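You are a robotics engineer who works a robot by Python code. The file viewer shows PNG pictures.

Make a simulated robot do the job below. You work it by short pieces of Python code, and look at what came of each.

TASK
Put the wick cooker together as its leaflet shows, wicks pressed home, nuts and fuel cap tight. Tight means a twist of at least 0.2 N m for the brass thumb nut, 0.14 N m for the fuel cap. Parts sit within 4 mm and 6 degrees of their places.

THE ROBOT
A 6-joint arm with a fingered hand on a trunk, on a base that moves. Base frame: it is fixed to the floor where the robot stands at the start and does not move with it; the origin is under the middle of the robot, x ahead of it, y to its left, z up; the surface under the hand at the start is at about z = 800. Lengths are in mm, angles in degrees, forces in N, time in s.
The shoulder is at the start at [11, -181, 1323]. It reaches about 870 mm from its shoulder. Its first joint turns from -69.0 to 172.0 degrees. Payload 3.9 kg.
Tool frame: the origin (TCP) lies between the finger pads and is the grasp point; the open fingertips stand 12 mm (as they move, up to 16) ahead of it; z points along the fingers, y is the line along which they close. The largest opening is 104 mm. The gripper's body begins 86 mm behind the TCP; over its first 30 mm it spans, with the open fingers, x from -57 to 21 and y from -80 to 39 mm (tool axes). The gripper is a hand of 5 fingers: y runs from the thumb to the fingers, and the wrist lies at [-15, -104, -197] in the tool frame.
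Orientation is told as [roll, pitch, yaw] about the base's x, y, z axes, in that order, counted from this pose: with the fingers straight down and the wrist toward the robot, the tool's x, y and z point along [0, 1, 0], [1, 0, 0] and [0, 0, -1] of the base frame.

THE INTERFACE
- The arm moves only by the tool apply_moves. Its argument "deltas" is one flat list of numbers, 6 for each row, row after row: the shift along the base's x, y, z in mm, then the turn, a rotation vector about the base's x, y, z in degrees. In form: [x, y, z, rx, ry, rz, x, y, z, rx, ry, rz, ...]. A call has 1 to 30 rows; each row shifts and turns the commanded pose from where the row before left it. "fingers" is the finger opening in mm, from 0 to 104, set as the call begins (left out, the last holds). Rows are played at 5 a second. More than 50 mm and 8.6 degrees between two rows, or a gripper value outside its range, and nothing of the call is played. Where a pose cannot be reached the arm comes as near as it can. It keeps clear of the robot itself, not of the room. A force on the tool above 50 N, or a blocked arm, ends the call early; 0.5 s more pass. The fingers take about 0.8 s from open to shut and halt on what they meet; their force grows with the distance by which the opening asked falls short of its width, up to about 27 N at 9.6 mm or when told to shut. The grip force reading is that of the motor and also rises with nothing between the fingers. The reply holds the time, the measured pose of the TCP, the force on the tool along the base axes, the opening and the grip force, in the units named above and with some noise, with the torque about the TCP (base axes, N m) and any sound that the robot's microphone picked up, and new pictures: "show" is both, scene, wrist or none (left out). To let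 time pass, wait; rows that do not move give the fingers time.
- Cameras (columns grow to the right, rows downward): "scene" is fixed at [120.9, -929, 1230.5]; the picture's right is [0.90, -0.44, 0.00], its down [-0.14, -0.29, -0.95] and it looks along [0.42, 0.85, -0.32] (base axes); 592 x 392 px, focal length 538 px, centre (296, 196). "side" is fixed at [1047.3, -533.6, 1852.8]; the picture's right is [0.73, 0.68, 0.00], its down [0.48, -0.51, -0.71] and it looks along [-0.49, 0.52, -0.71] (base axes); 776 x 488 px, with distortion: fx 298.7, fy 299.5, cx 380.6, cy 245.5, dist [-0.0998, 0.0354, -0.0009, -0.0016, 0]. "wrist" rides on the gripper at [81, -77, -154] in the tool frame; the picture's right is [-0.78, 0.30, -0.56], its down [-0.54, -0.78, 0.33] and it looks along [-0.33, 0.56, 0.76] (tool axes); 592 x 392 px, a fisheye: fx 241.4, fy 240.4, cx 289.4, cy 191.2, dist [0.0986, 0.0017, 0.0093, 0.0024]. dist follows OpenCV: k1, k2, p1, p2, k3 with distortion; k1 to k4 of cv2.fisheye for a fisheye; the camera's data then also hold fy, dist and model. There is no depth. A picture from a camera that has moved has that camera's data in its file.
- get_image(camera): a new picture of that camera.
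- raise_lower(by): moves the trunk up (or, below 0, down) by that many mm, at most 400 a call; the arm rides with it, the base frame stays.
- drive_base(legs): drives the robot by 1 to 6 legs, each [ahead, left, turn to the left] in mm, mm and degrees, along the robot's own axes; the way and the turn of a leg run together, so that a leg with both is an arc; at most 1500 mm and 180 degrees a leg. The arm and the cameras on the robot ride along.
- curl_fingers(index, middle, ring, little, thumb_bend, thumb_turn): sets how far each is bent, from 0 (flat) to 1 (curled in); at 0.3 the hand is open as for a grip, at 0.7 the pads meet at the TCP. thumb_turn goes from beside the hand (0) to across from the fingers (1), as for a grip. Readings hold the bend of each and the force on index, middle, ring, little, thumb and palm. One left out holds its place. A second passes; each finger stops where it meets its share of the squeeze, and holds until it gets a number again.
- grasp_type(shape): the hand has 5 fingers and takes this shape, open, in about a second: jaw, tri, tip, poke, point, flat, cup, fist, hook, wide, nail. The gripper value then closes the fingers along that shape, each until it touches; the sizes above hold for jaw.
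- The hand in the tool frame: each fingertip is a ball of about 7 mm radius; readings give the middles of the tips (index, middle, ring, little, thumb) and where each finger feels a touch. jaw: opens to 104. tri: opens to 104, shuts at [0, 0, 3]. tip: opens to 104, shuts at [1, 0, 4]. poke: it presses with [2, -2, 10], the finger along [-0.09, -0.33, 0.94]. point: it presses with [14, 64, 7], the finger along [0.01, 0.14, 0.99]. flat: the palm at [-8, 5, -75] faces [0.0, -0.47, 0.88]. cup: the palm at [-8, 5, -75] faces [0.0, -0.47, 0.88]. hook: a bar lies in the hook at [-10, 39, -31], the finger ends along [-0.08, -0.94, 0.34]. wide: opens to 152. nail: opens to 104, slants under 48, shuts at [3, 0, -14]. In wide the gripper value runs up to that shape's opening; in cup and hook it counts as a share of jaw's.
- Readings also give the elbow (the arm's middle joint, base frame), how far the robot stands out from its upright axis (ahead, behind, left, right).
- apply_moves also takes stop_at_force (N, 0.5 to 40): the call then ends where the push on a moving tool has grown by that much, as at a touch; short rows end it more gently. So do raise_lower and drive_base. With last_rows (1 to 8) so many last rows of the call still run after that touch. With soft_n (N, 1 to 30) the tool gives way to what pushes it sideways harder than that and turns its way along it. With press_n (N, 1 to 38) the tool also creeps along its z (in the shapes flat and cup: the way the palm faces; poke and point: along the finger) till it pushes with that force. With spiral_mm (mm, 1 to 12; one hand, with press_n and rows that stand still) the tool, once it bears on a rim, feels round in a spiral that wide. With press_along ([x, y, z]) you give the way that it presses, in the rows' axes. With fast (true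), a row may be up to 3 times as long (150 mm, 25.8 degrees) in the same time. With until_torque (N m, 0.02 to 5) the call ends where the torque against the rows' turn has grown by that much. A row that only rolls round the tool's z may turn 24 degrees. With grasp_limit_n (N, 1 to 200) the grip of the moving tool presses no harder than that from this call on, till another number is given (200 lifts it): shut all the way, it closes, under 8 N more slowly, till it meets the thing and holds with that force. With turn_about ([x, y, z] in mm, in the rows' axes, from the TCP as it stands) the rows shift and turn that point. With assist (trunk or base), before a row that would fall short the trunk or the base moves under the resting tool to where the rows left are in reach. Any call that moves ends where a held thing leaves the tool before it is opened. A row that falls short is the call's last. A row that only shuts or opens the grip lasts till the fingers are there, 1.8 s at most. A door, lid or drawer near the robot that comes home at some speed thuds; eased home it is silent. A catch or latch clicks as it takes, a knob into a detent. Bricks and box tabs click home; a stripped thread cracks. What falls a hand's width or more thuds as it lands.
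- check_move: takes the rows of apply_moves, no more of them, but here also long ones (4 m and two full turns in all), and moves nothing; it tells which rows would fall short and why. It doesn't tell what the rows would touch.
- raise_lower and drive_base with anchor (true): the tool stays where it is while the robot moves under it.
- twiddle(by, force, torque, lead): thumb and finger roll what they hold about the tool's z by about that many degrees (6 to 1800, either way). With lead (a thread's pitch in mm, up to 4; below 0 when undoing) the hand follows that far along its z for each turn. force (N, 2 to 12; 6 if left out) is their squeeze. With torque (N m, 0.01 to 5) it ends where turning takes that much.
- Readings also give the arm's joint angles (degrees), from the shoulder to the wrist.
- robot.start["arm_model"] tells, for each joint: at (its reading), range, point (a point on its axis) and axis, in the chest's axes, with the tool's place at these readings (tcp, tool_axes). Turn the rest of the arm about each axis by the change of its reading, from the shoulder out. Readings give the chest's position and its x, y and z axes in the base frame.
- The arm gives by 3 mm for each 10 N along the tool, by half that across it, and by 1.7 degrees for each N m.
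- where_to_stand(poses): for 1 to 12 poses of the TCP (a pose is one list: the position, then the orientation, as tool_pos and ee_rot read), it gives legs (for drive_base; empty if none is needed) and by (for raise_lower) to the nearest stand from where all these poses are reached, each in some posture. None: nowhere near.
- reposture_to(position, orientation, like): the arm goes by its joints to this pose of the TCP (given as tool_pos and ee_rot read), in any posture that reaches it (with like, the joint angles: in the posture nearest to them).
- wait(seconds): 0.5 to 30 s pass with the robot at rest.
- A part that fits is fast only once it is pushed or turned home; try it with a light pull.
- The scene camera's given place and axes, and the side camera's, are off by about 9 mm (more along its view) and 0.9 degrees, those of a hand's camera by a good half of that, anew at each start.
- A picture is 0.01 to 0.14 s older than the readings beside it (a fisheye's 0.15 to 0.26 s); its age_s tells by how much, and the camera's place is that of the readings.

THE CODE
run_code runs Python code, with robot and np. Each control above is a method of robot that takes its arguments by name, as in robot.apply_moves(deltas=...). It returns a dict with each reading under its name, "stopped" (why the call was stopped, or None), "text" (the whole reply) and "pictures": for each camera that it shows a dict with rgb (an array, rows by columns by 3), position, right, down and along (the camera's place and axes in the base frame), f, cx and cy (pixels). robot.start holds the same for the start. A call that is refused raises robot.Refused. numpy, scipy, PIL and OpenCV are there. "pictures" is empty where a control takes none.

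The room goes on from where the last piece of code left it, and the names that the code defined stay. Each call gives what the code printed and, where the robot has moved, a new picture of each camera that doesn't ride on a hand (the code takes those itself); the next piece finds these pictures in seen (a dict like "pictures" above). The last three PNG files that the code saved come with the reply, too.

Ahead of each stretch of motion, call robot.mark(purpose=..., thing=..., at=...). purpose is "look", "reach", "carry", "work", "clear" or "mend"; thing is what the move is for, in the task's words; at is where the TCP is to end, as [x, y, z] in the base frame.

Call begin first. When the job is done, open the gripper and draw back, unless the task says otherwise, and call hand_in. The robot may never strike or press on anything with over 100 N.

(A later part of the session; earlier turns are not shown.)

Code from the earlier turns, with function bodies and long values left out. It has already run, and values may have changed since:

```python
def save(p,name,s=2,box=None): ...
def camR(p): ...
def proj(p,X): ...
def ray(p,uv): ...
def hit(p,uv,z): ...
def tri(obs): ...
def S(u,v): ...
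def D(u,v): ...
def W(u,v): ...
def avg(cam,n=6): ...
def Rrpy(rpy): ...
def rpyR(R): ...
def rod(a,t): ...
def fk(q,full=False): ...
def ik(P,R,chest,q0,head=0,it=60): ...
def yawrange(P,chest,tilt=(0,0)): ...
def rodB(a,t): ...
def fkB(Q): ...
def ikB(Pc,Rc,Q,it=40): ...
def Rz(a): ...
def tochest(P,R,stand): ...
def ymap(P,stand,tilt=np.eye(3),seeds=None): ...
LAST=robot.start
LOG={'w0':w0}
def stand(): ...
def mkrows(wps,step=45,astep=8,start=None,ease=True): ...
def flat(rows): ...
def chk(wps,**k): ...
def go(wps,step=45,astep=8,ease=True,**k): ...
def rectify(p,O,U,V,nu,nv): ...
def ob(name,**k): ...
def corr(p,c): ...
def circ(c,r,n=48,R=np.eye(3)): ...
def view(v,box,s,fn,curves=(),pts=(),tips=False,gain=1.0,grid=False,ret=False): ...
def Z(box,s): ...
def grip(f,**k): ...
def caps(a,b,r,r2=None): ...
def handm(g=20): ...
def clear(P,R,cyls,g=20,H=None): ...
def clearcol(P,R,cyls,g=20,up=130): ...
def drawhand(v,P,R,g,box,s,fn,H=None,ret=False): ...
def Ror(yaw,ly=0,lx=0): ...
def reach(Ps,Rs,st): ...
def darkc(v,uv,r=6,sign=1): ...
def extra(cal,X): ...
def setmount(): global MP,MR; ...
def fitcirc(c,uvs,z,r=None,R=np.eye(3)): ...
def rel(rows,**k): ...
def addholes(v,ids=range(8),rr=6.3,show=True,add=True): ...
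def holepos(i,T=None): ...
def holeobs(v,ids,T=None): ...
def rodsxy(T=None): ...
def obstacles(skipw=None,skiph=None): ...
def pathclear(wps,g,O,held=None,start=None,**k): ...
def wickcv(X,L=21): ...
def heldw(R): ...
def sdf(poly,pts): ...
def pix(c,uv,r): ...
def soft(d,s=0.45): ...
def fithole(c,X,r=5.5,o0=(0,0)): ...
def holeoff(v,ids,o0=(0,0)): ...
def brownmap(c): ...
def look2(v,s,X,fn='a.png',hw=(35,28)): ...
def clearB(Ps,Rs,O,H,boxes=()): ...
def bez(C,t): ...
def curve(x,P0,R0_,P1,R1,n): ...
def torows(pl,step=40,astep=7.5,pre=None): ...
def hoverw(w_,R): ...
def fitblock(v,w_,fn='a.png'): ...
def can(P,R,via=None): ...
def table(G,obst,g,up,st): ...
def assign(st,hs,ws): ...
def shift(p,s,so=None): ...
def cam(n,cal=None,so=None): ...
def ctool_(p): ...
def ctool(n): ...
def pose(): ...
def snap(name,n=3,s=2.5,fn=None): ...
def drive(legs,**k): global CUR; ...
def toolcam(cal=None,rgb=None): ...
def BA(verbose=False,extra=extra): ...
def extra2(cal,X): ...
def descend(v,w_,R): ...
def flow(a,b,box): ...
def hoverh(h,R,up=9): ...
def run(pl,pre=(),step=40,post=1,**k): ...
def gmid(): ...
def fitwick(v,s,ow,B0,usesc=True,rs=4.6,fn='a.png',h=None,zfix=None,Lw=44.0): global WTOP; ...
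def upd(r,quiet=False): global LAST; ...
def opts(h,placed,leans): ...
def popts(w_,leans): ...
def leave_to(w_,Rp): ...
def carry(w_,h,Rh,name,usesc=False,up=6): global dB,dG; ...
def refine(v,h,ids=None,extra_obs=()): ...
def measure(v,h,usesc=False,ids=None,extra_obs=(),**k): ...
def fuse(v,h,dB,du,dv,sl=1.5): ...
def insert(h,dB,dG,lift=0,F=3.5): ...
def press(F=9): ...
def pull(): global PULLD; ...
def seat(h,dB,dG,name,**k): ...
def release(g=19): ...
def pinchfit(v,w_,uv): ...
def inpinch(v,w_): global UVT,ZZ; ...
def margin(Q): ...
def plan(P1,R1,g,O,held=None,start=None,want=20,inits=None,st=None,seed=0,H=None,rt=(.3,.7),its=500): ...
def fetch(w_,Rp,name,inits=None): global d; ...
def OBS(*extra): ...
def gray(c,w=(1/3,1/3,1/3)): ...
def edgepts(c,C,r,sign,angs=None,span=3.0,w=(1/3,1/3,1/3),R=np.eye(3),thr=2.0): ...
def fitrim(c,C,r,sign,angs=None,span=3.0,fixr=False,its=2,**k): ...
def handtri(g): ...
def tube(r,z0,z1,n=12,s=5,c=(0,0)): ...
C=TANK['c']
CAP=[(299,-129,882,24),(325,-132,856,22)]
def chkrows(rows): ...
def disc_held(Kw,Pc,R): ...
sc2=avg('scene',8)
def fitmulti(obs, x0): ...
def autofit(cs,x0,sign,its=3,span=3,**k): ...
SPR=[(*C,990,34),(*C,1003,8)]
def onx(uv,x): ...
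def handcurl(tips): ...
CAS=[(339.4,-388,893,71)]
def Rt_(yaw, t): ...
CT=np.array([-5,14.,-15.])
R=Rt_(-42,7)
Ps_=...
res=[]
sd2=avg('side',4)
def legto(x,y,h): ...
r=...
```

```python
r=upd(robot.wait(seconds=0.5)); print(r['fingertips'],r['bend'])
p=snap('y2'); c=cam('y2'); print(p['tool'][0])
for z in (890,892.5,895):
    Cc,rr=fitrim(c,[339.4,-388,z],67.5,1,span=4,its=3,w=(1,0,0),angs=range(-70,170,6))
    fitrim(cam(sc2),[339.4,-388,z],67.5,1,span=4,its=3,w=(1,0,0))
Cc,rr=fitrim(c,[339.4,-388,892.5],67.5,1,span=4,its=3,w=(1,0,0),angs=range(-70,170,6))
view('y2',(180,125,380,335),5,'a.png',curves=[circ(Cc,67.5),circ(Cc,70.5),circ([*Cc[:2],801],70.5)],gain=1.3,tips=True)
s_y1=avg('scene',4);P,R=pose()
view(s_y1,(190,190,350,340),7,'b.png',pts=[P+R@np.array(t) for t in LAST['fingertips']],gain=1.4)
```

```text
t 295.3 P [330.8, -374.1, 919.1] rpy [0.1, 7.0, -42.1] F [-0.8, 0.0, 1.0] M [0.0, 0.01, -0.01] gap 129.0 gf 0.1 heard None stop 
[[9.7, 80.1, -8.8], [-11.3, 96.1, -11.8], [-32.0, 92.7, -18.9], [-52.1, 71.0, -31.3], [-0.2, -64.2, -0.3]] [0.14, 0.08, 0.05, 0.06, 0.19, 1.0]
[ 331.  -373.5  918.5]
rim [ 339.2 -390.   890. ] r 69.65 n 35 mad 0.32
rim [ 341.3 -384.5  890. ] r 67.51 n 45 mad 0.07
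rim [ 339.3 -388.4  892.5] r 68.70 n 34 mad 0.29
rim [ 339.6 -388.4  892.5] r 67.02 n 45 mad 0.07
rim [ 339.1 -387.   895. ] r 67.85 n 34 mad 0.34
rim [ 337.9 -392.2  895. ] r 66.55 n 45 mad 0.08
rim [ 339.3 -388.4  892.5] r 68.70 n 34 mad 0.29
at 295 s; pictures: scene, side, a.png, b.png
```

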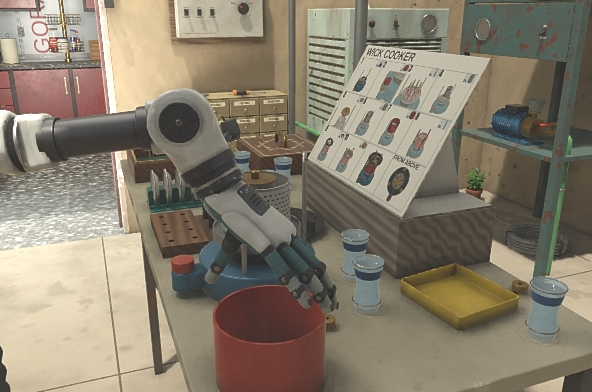

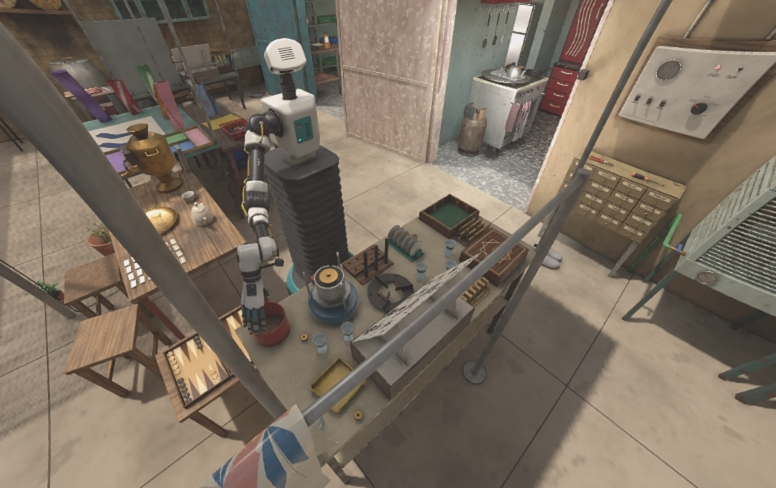

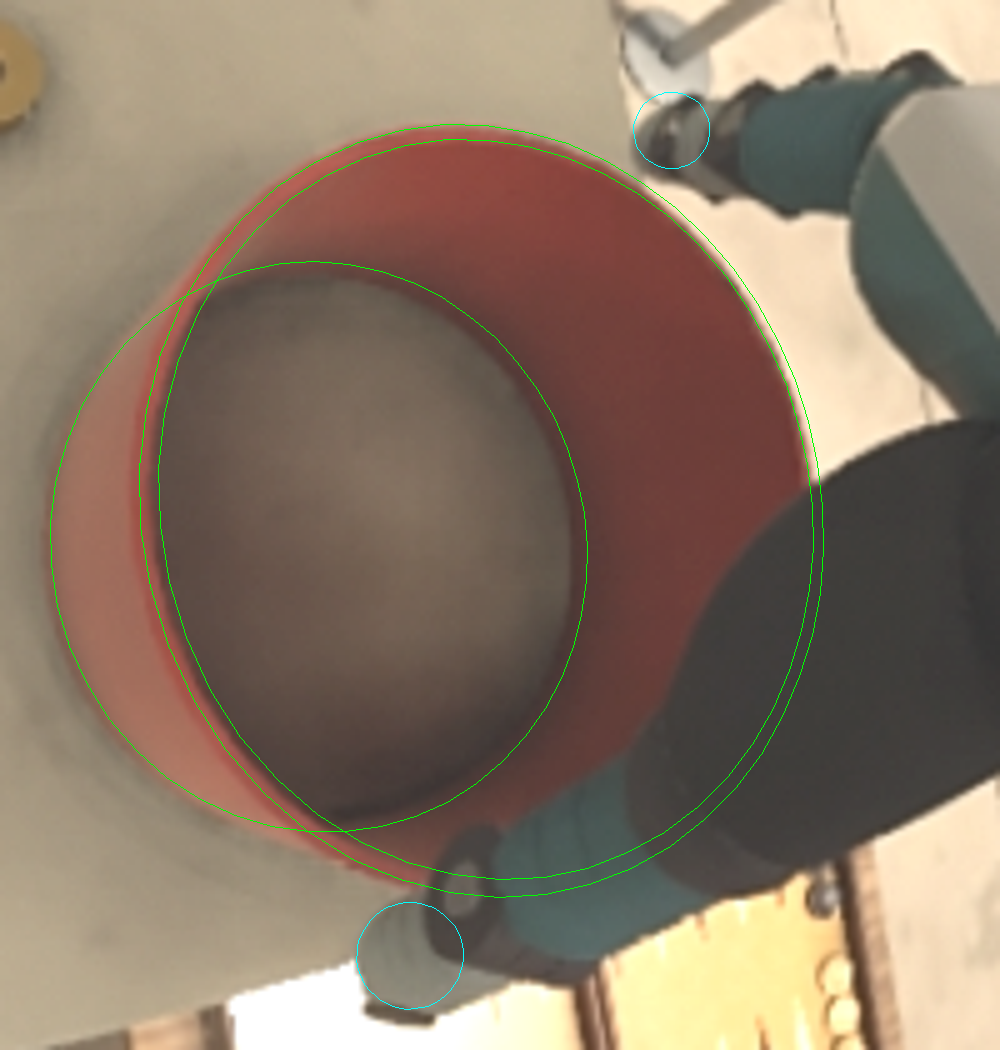

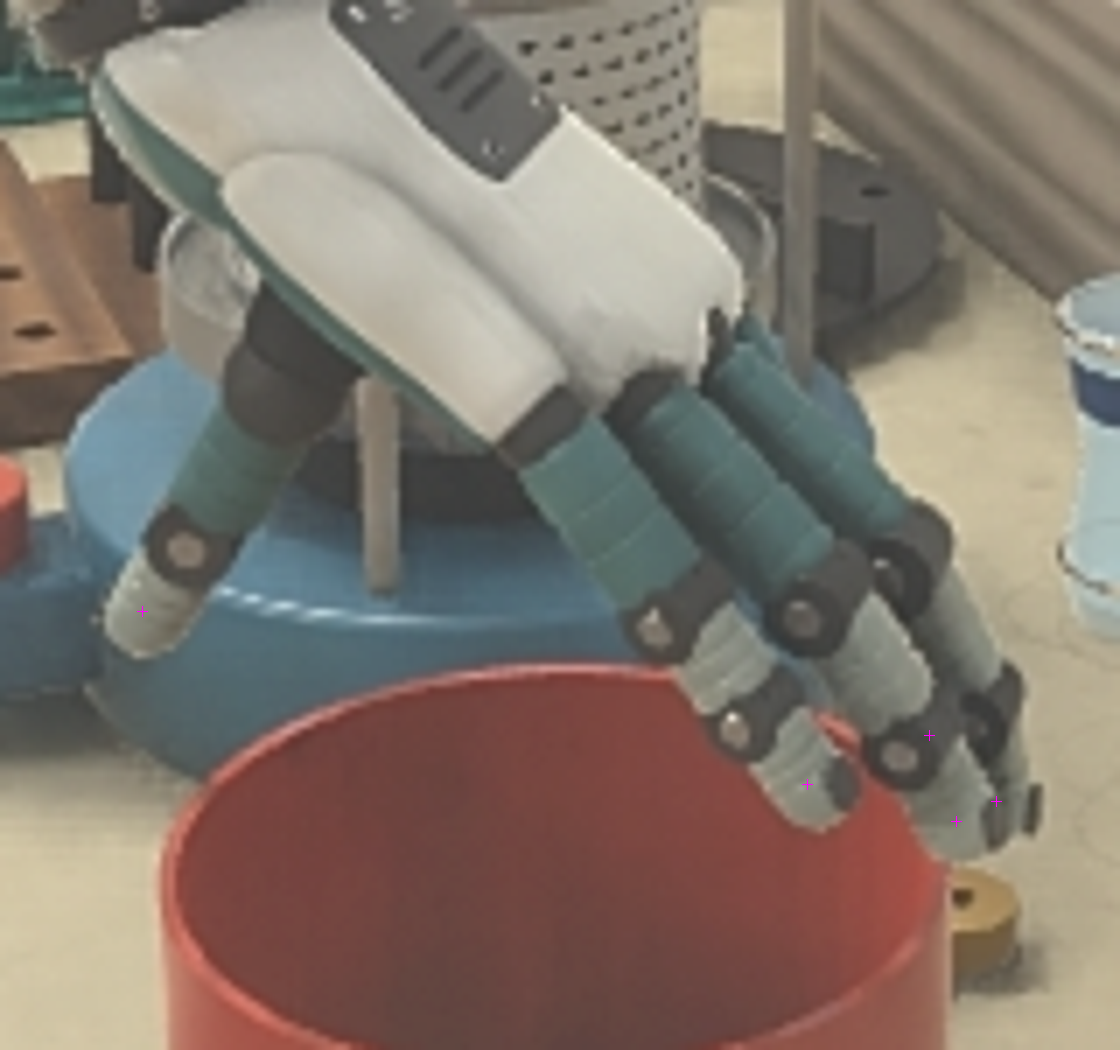

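```python
c=cam(s_y1); Zy=Z((190,190),7); P,R=LOG['y2']['tool']
def onplane(c,uv,P,R,x):
    d=R.T@ray(c,uv); o=R.T@(np.array(c['position'])-P); return (o+d*(x-o[0])/d[0]).round(1)
for nm,pts in dict(thumb=[((183,548),-9),((146,620),0),((283,385),0)],little=[((653,628),-58),((735,730),-60),((808,790),-52)],ring=[((800,617),-39),((900,755),-40),((957,822),-32)],middle=[((885,572),-20),((975,720),-19),((998,805),-11)]).items():
    print(nm,[onplane(c,Zy(*uv),P,R,x).tolist() for uv,x in pts])
print(LAST['text'])
```

```text
thumb [[-9.0, -53.9, -20.6], [0.0, -63.5, 1.1], [0.0, -41.1, -52.0]]
little [[-58.0, 44.4, -55.9], [-60.0, 60.0, -42.9], [-52.0, 71.4, -30.6]]
ring [[-39.0, 63.7, -53.3], [-40.0, 83.2, -33.7], [-32.0, 93.0, -19.3]]
middle [[-20.0, 73.1, -54.5], [-19.0, 91.5, -31.0], [-11.0, 96.6, -11.5]]
clock: 295.3
tool_pos: [330.8, -374.1, 919.1]
ee_rot: [0.1, 7.0, -42.1]
wrist_force: [-0.8, 0.0, 1.0]
mean force: [-0.14, -0.04, -0.22]
moment: [0.0, 0.01, -0.01]
finger_gap: 129.0
gripper_force: 0.1
shape: fingers
bend: [0.14, 0.08, 0.05, 0.06, 0.19, 1.0]
finger forces: [0.1, 0.1, 0.0, 0.0, 0.0, 0.0]
fingertips: [[9.7, 80.1, -8.8], [-11.3, 96.1, -11.8], [-32.0, 92.7, -18.9], [-52.1, 71.0, -31.3], [-0.2, -64.2, -0.3]]
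joint angles: [36.9, 30.0, 0.0, 56.4, 12.5, -68.5, 22.8]
elbow: [6.8, -153.5, 1111.3]
trunk travel left (down, up): [-425.0, 32.0]
robot x, y, heading: [-176.8, 211.9, -4.9]
stands out: [633.0, 307.0, 294.0, 639.0]
chest position: [-200.7, 207.4, 1322.3]
chest axes: [[0.9966, -0.0823, -0.0047], [0.0823, 0.9966, 0.0036], [0.0044, -0.004, 1.0]]
at 295 s; pictures: none, as the robot has not moved
```

```python
r=upd(robot.curl_fingers(index=0.0,middle=0.0,ring=0.0,thumb_bend=0.3)); print(r['fingertips'],r['bend'])
s_y1=avg('scene',4);P,R=pose(); p=snap('y3',fn='a.png')
view(s_y1,(190,190,350,340),7,'b.png',pts=[P+R@np.array(t) for t in LAST['fingertips']],gain=1.4)
g=robot.get_image(camera='side'); print({k:v for k,v in g.items() if k not in('pictures','text')})
```

```text
t 296.3 P [330.7, -374.1, 919.1] rpy [0.1, 7.0, -42.1] F [0.9, 0.2, -1.0] M [-0.01, 0.01, 0.01] gap 128.2 gf 0.0 heard None stop 
[[10.0, 83.1, -10.9], [-11.3, 103.1, -16.5], [-32.5, 97.9, -24.3], [-52.7, 75.8, -35.6], [0.7, -59.9, 1.8]] [0.11, 0.03, 0.0, 0.0, 0.31, 0.98]
{'stopped': None, 'taken': ''}
at 296 s; pictures: scene, side, a.png, b.png
```

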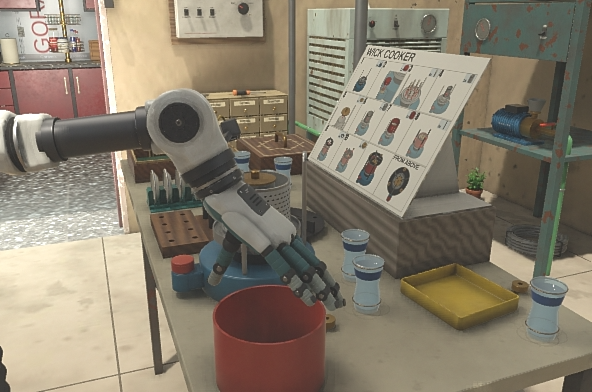

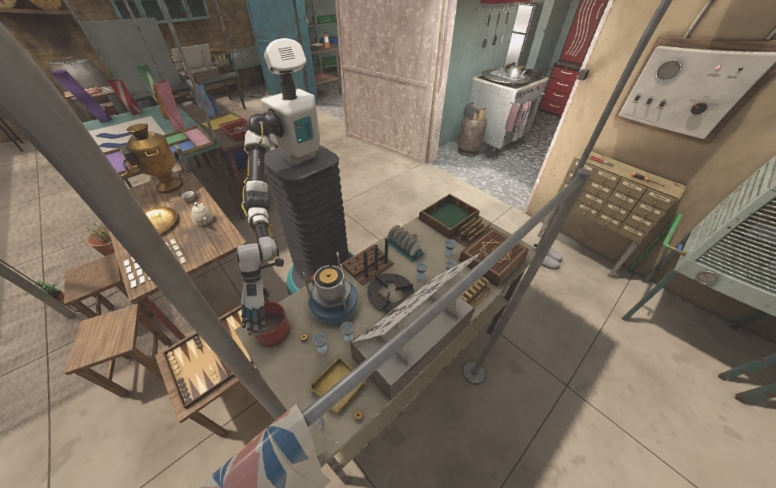

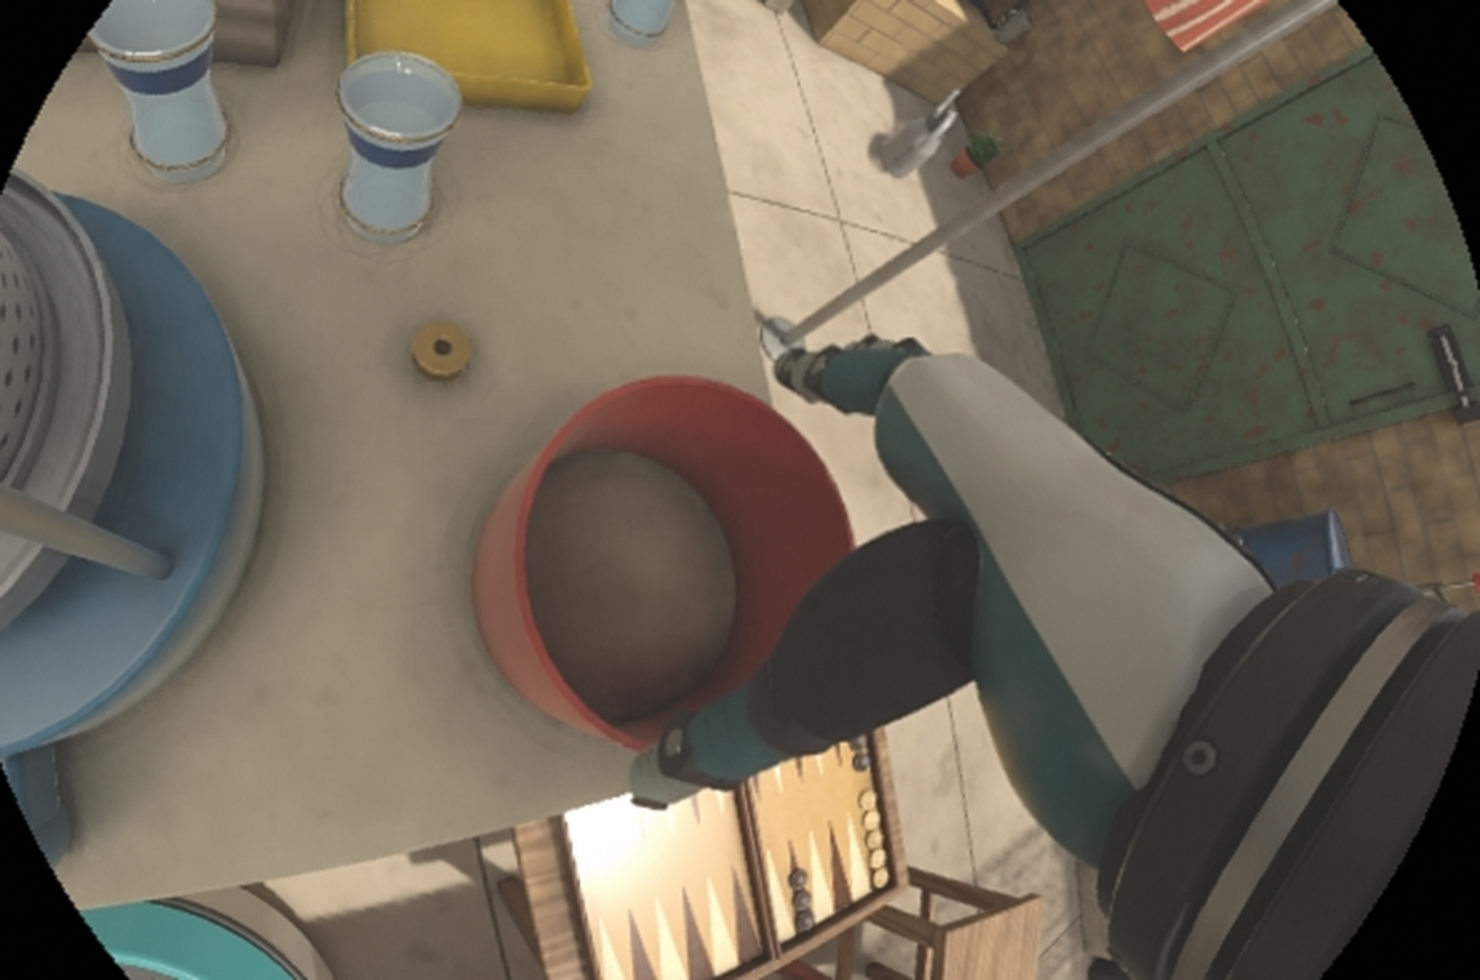

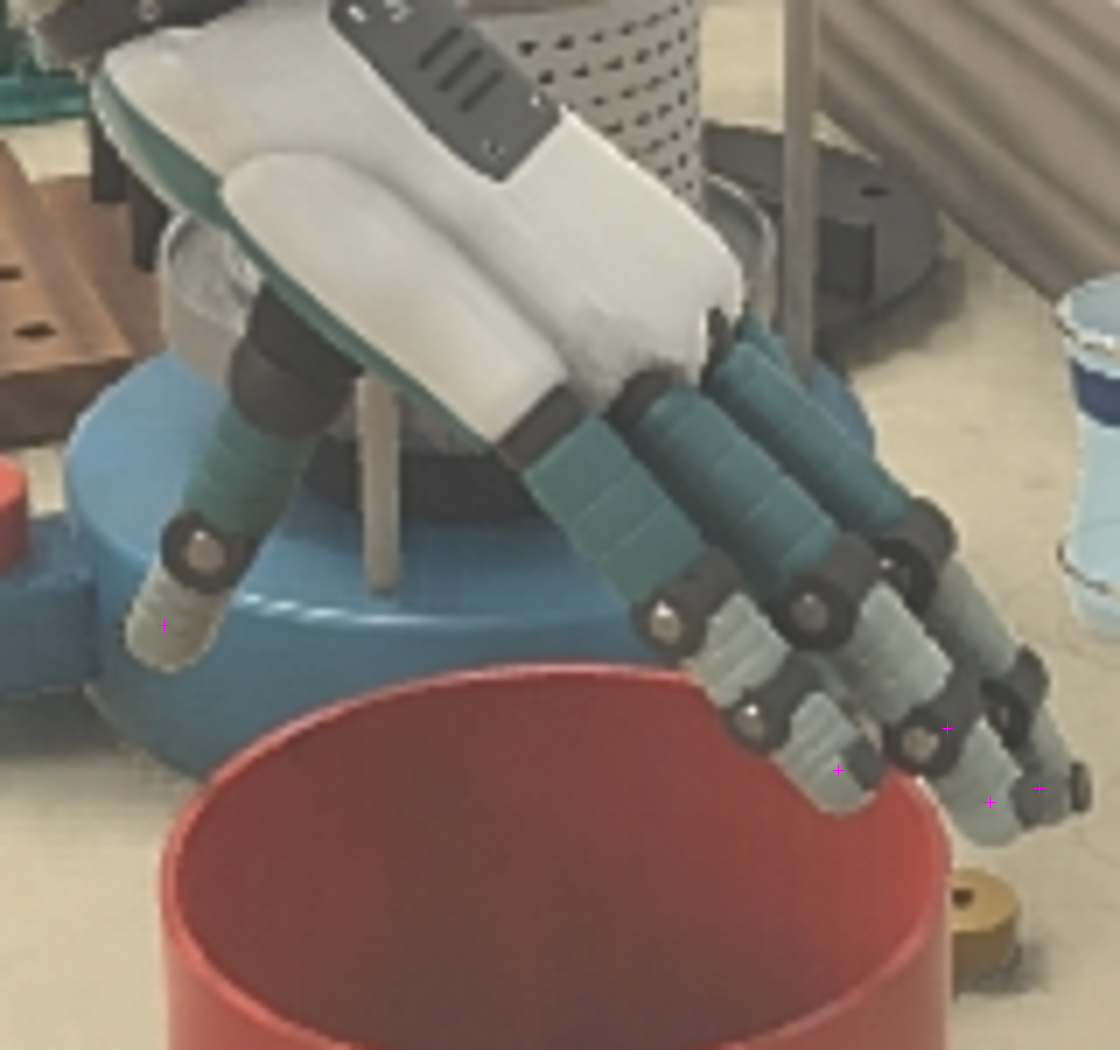

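```python
print(LAST['finger forces'])
r=upd(robot.curl_fingers(index=1.0,thumb_bend=0.26)); print(r['fingertips'],r['bend'])
p=snap('y4'); Pt,Rt=p['tool']; Pm=0.5*(Pt+pose()[0])
Cc,rr=fitrim(cam('y4'),[339.4,-388,892.5],67.5,1,span=4,its=3,w=(1,0,0),angs=range(-70,170,6))
tips=np.array(r['fingertips']); cy=0.5*(tips[4,1]+tips[1,1])-0.5; CT=np.array([-10,cy,-15.5]); print('CT',CT)
T=np.r_[0.5*(Cc[:2]+[339.4,-388]),892.5]-Rt@CT; d=T-Pm; print(T,d)
if tips[0,2]<-35 and abs(tips[4,0])<8:
    r=rel([[d[0]*.6,d[1]*.6,-6],[d[0]*.4,d[1]*.4,-9],[0,0,-8],[0,0,-7],[0,0,-5],[0,0,d[2]+37],[0,0,-2]],stop_at_force=3,grasp_limit_n=18)
    print(r['fingertips'],r['finger forces'],r['touch'])
p=snap('y5',fn='a.png'); s_y1=avg('scene',4);P,R=pose()
view(s_y1,(190,220,350,370),7,'b.png',pts=[P+R@np.array(t) for t in LAST['fingertips']],gain=1.4)
```

```text
[0.1, 0.0, 0.0, 0.1, 0.0, 0.0]
t 297.6 P [330.8, -374.1, 919.1] rpy [0.1, 7.0, -42.1] F [-1.0, -0.5, -0.5] M [0.0, 0.01, 0.0] gap 99.5 gf 0.1 heard None stop 
[[12.6, 50.9, 4.8], [-11.2, 106.2, -18.4], [-32.5, 97.9, -24.3], [-54.0, 75.5, -35.9], [0.7, -62.0, 1.1]] [0.34, 0.0, 0.0, 0.0, 0.3, 0.98]
rim [ 338.9 -388.1  892.5] r 68.41 n 30 mad 0.35
CT [-10.   21.6 -15.5]
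[ 328.6 -365.   879.8] [ -2.3   8.8 -39. ]
at 298 s; pictures: scene, side, a.png, b.png
```

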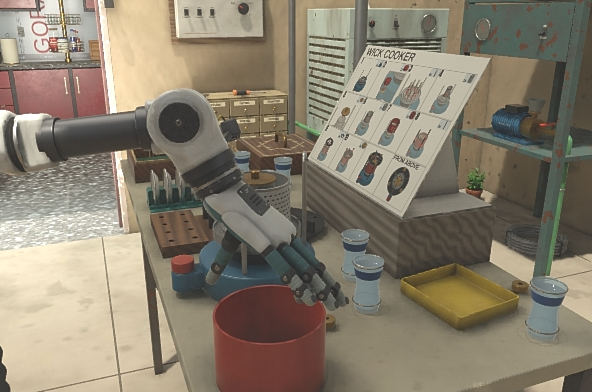

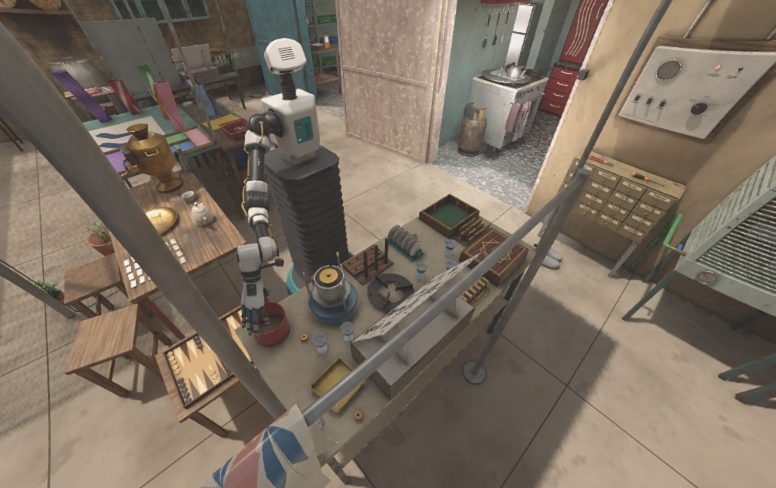

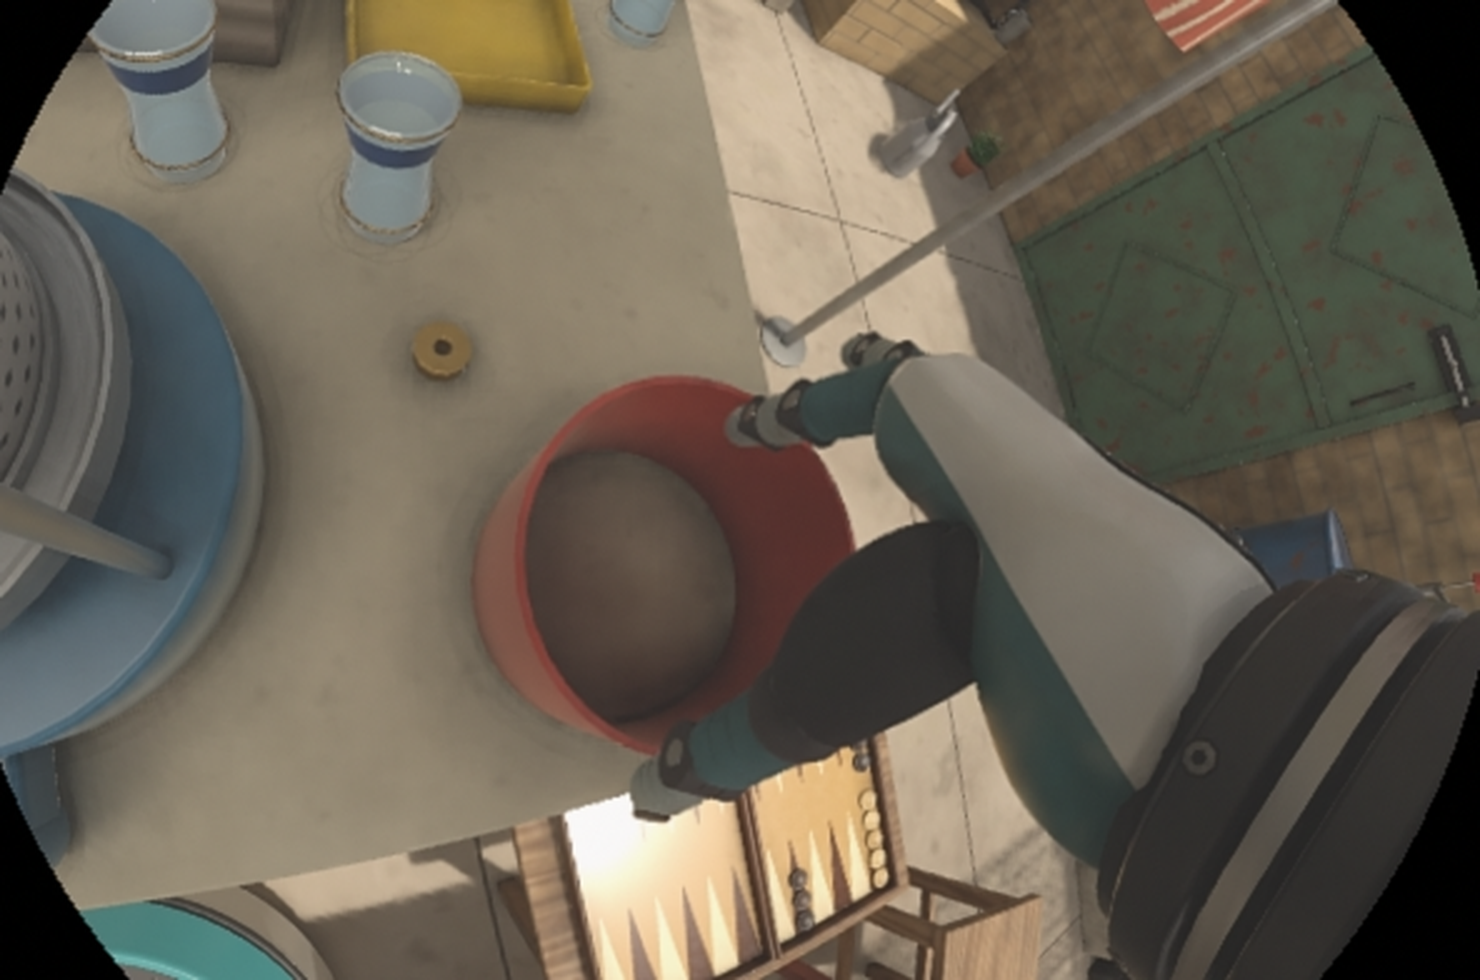

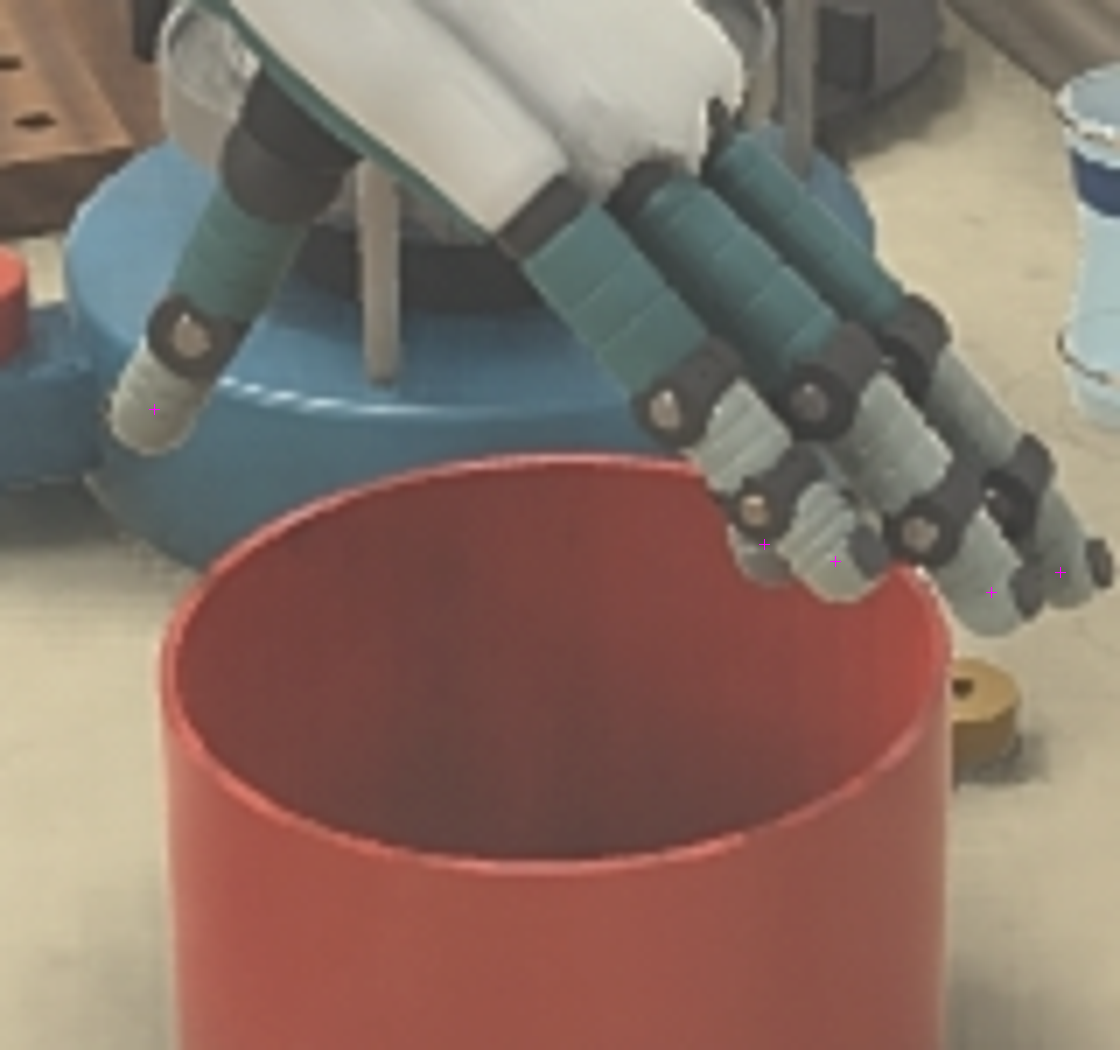

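```python
CT=np.array([-10,20.2,-15.5]); T=np.r_[339.2,-388,892.5]-Rt@CT; d=T-Pm; print(T,d)
r=rel([[d[0]*.6,d[1]*.6,-6],[d[0]*.4,d[1]*.4,-9],[0,0,-8],[0,0,-7],[0,0,-4],[0,0,d[2]+36],[0,0,-2]],stop_at_force=3,grasp_limit_n=18)
print(r['fingertips'],r['finger forces'],r['touch'])
if pose()[0][2]<T[2]+3:
    r=upd(robot.curl_fingers(middle=0.7,ring=0.7,thumb_bend=0.3)); print(r['fingertips'],r['finger forces'],r['touch'],r['bend'],r.get('mean force'))
p=snap('y5',fn='a.png'); s_y1=avg('scene',4);P,R=pose()
view(s_y1,(190,220,350,370),7,'b.png',pts=[P+R@np.array(t) for t in LAST['fingertips']],gain=1.4)
```

```text
[ 329.7 -365.8  879.6] [ -1.2   7.9 -39.2]
t 300.1 P [331.7, -365.2, 879.6] rpy [0.2, 7.0, -42.1] F [-0.3, 0.1, -0.1] M [0.0, 0.01, 0.01] gap 41.3 gf 0.0 heard None stop 
Traceback (most recent call last):
  File "code154", line 3, in <module>
    print(r['fingertips'],r['finger forces'],r['touch'])
                                             ~^^^^^^^^^
KeyError: 'touch'
at 300 s; pictures: scene, side
```

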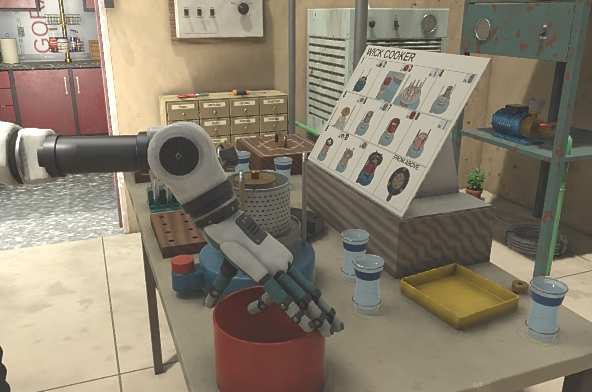

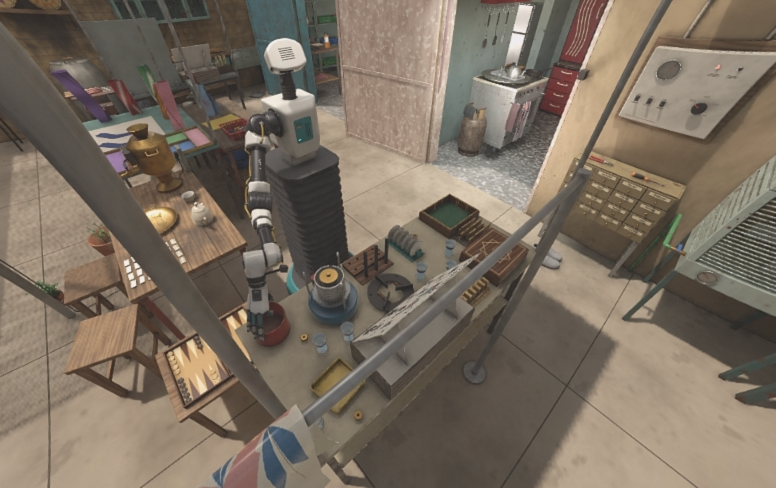

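```python
def fi(r): print('  tips',r['fingertips'],'\n  f',r['finger forces'],'touch',r.get('touch'),'bend',r['bend'],'meanF',r.get('mean force'))
fi(LAST)
r=upd(robot.curl_fingers(middle=0.7,ring=0.7,thumb_bend=0.3)); fi(r)
p=snap('y5',fn='a.png'); s_y1=avg('scene',4);P,R=pose()
view(s_y1,(190,220,350,370),7,'b.png',pts=[P+R@np.array(t) for t in LAST['fingertips']],gain=1.4)
```

```text
tips [[5.5, -6.9, -3.4], [-11.2, 106.2, -18.4], [-32.5, 97.9, -24.3], [-53.8, 77.7, -39.4], [-0.6, -62.6, -0.2]] 
  f [0.0, 0.0, 0.0, 0.0, 0.1, 0.0] touch None bend [0.75, 0.0, 0.0, 0.0, 0.22, 0.98] meanF None
t 301.4 P [333.5, -366.8, 883.8] rpy [-0.1, 6.2, -41.7] F [2.7, -0.4, 6.0] M [-0.23, -0.08, 0.12] gap 39.0 gf 7.1 heard None stop 
  tips [[4.0, -14.5, -14.2], [-21.3, 88.0, -4.7], [-42.1, 79.3, -9.8], [-53.6, 77.9, -37.8], [-2.5, -66.2, -0.6]] 
  f [0.0, 4.7, 4.4, 0.0, 6.1, 0.1] touch [None, [-19.2, 79.4, -16.6], [-39.9, 73.1, -16.7], None, [-2.9, -59.6, -1.5]] bend [0.8, 0.12, 0.14, 0.0, 0.19, 1.0] meanF [1.49, -0.11, 2.86]
at 301 s; pictures: scene, side, a.png, b.png
```

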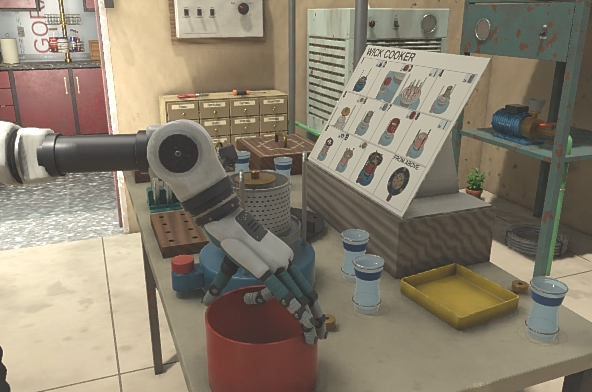

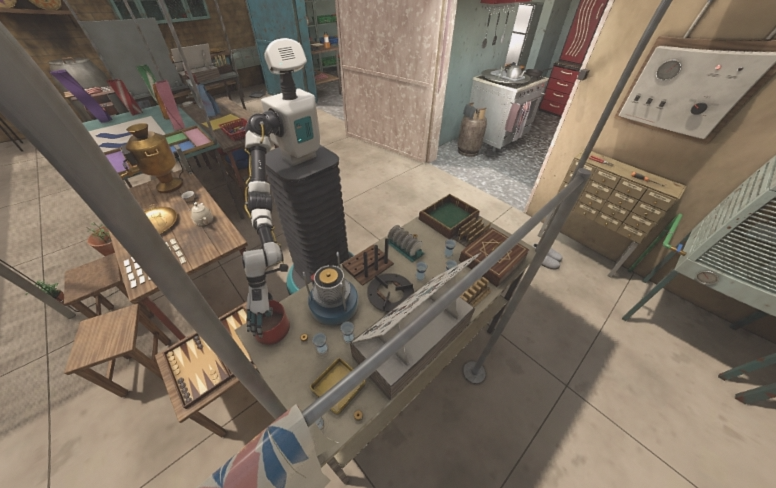

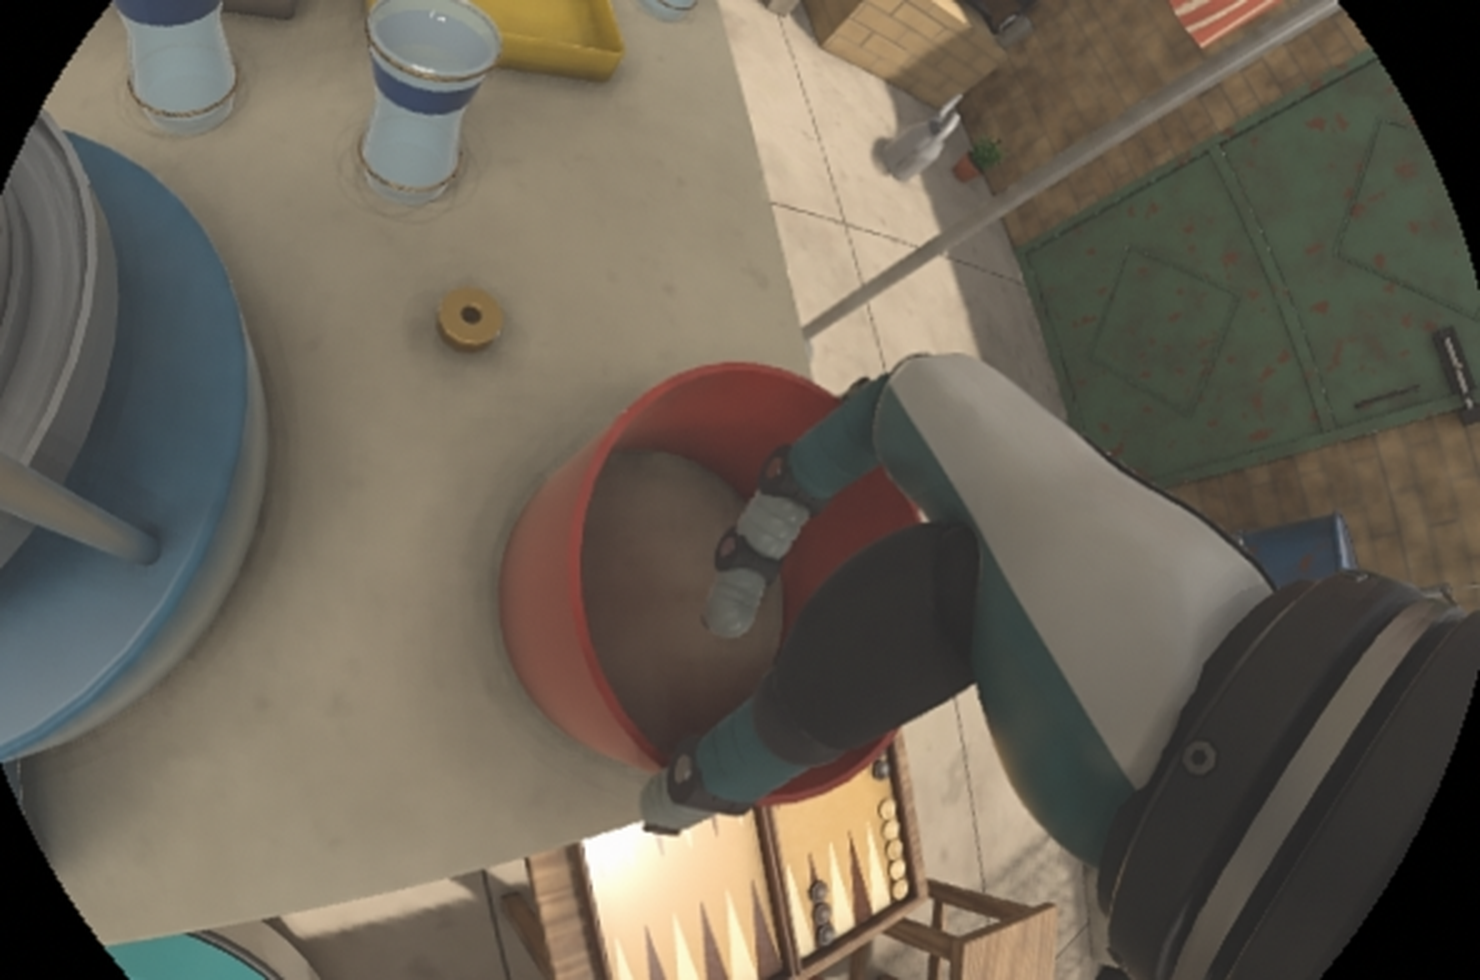

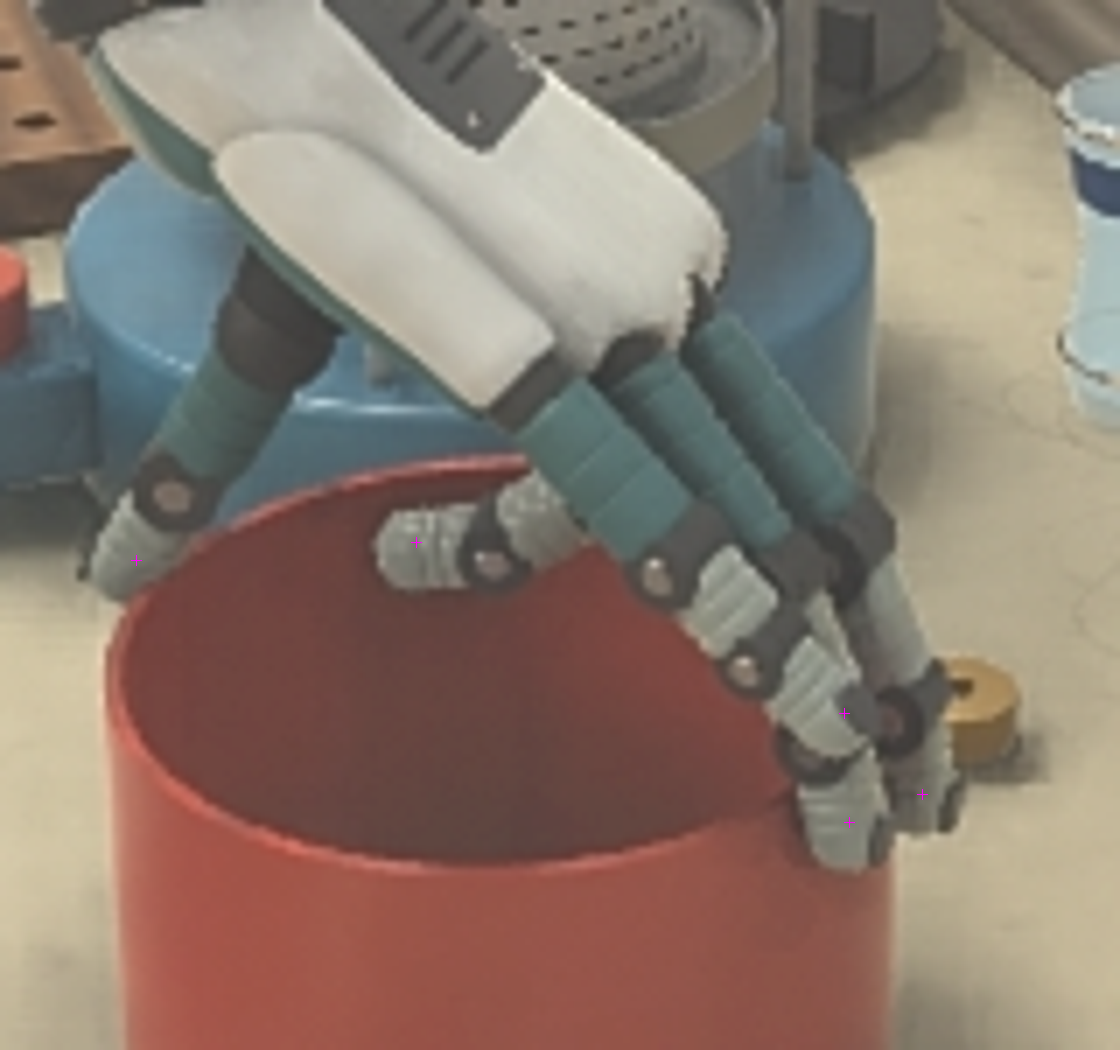

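```python
r=upd(robot.curl_fingers(thumb_bend=0.7)); fi(r)
p=snap('y6',fn='a.png'); s_y1=avg('scene',4);P,R=pose()
view(s_y1,(190,220,350,370),7,'b.png',pts=[P+R@np.array(t) for t in LAST['fingertips']],gain=1.4)
```

```text
t 302.4 P [333.3, -367.1, 883.8] rpy [-0.1, 6.3, -41.8] F [2.1, -0.2, 4.9] M [-0.31, -0.13, 0.18] gap 39.0 gf 7.3 heard None stop 
  tips [[2.6, -17.5, -23.4], [-20.1, 87.5, -4.7], [-42.1, 79.3, -9.8], [-53.6, 78.1, -39.4], [-2.5, -66.2, -0.6]] 
  f [0.0, 4.2, 4.7, 0.1, 5.4, 0.0] touch [None, [-18.6, 78.2, -17.4], [-39.2, 73.2, -15.7], None, [-3.1, -59.1, -1.9]] bend [0.84, 0.13, 0.14, 0.0, 0.17, 0.99] meanF [2.78, -0.82, 5.14]
at 302 s; pictures: scene, side, a.png, b.png
```

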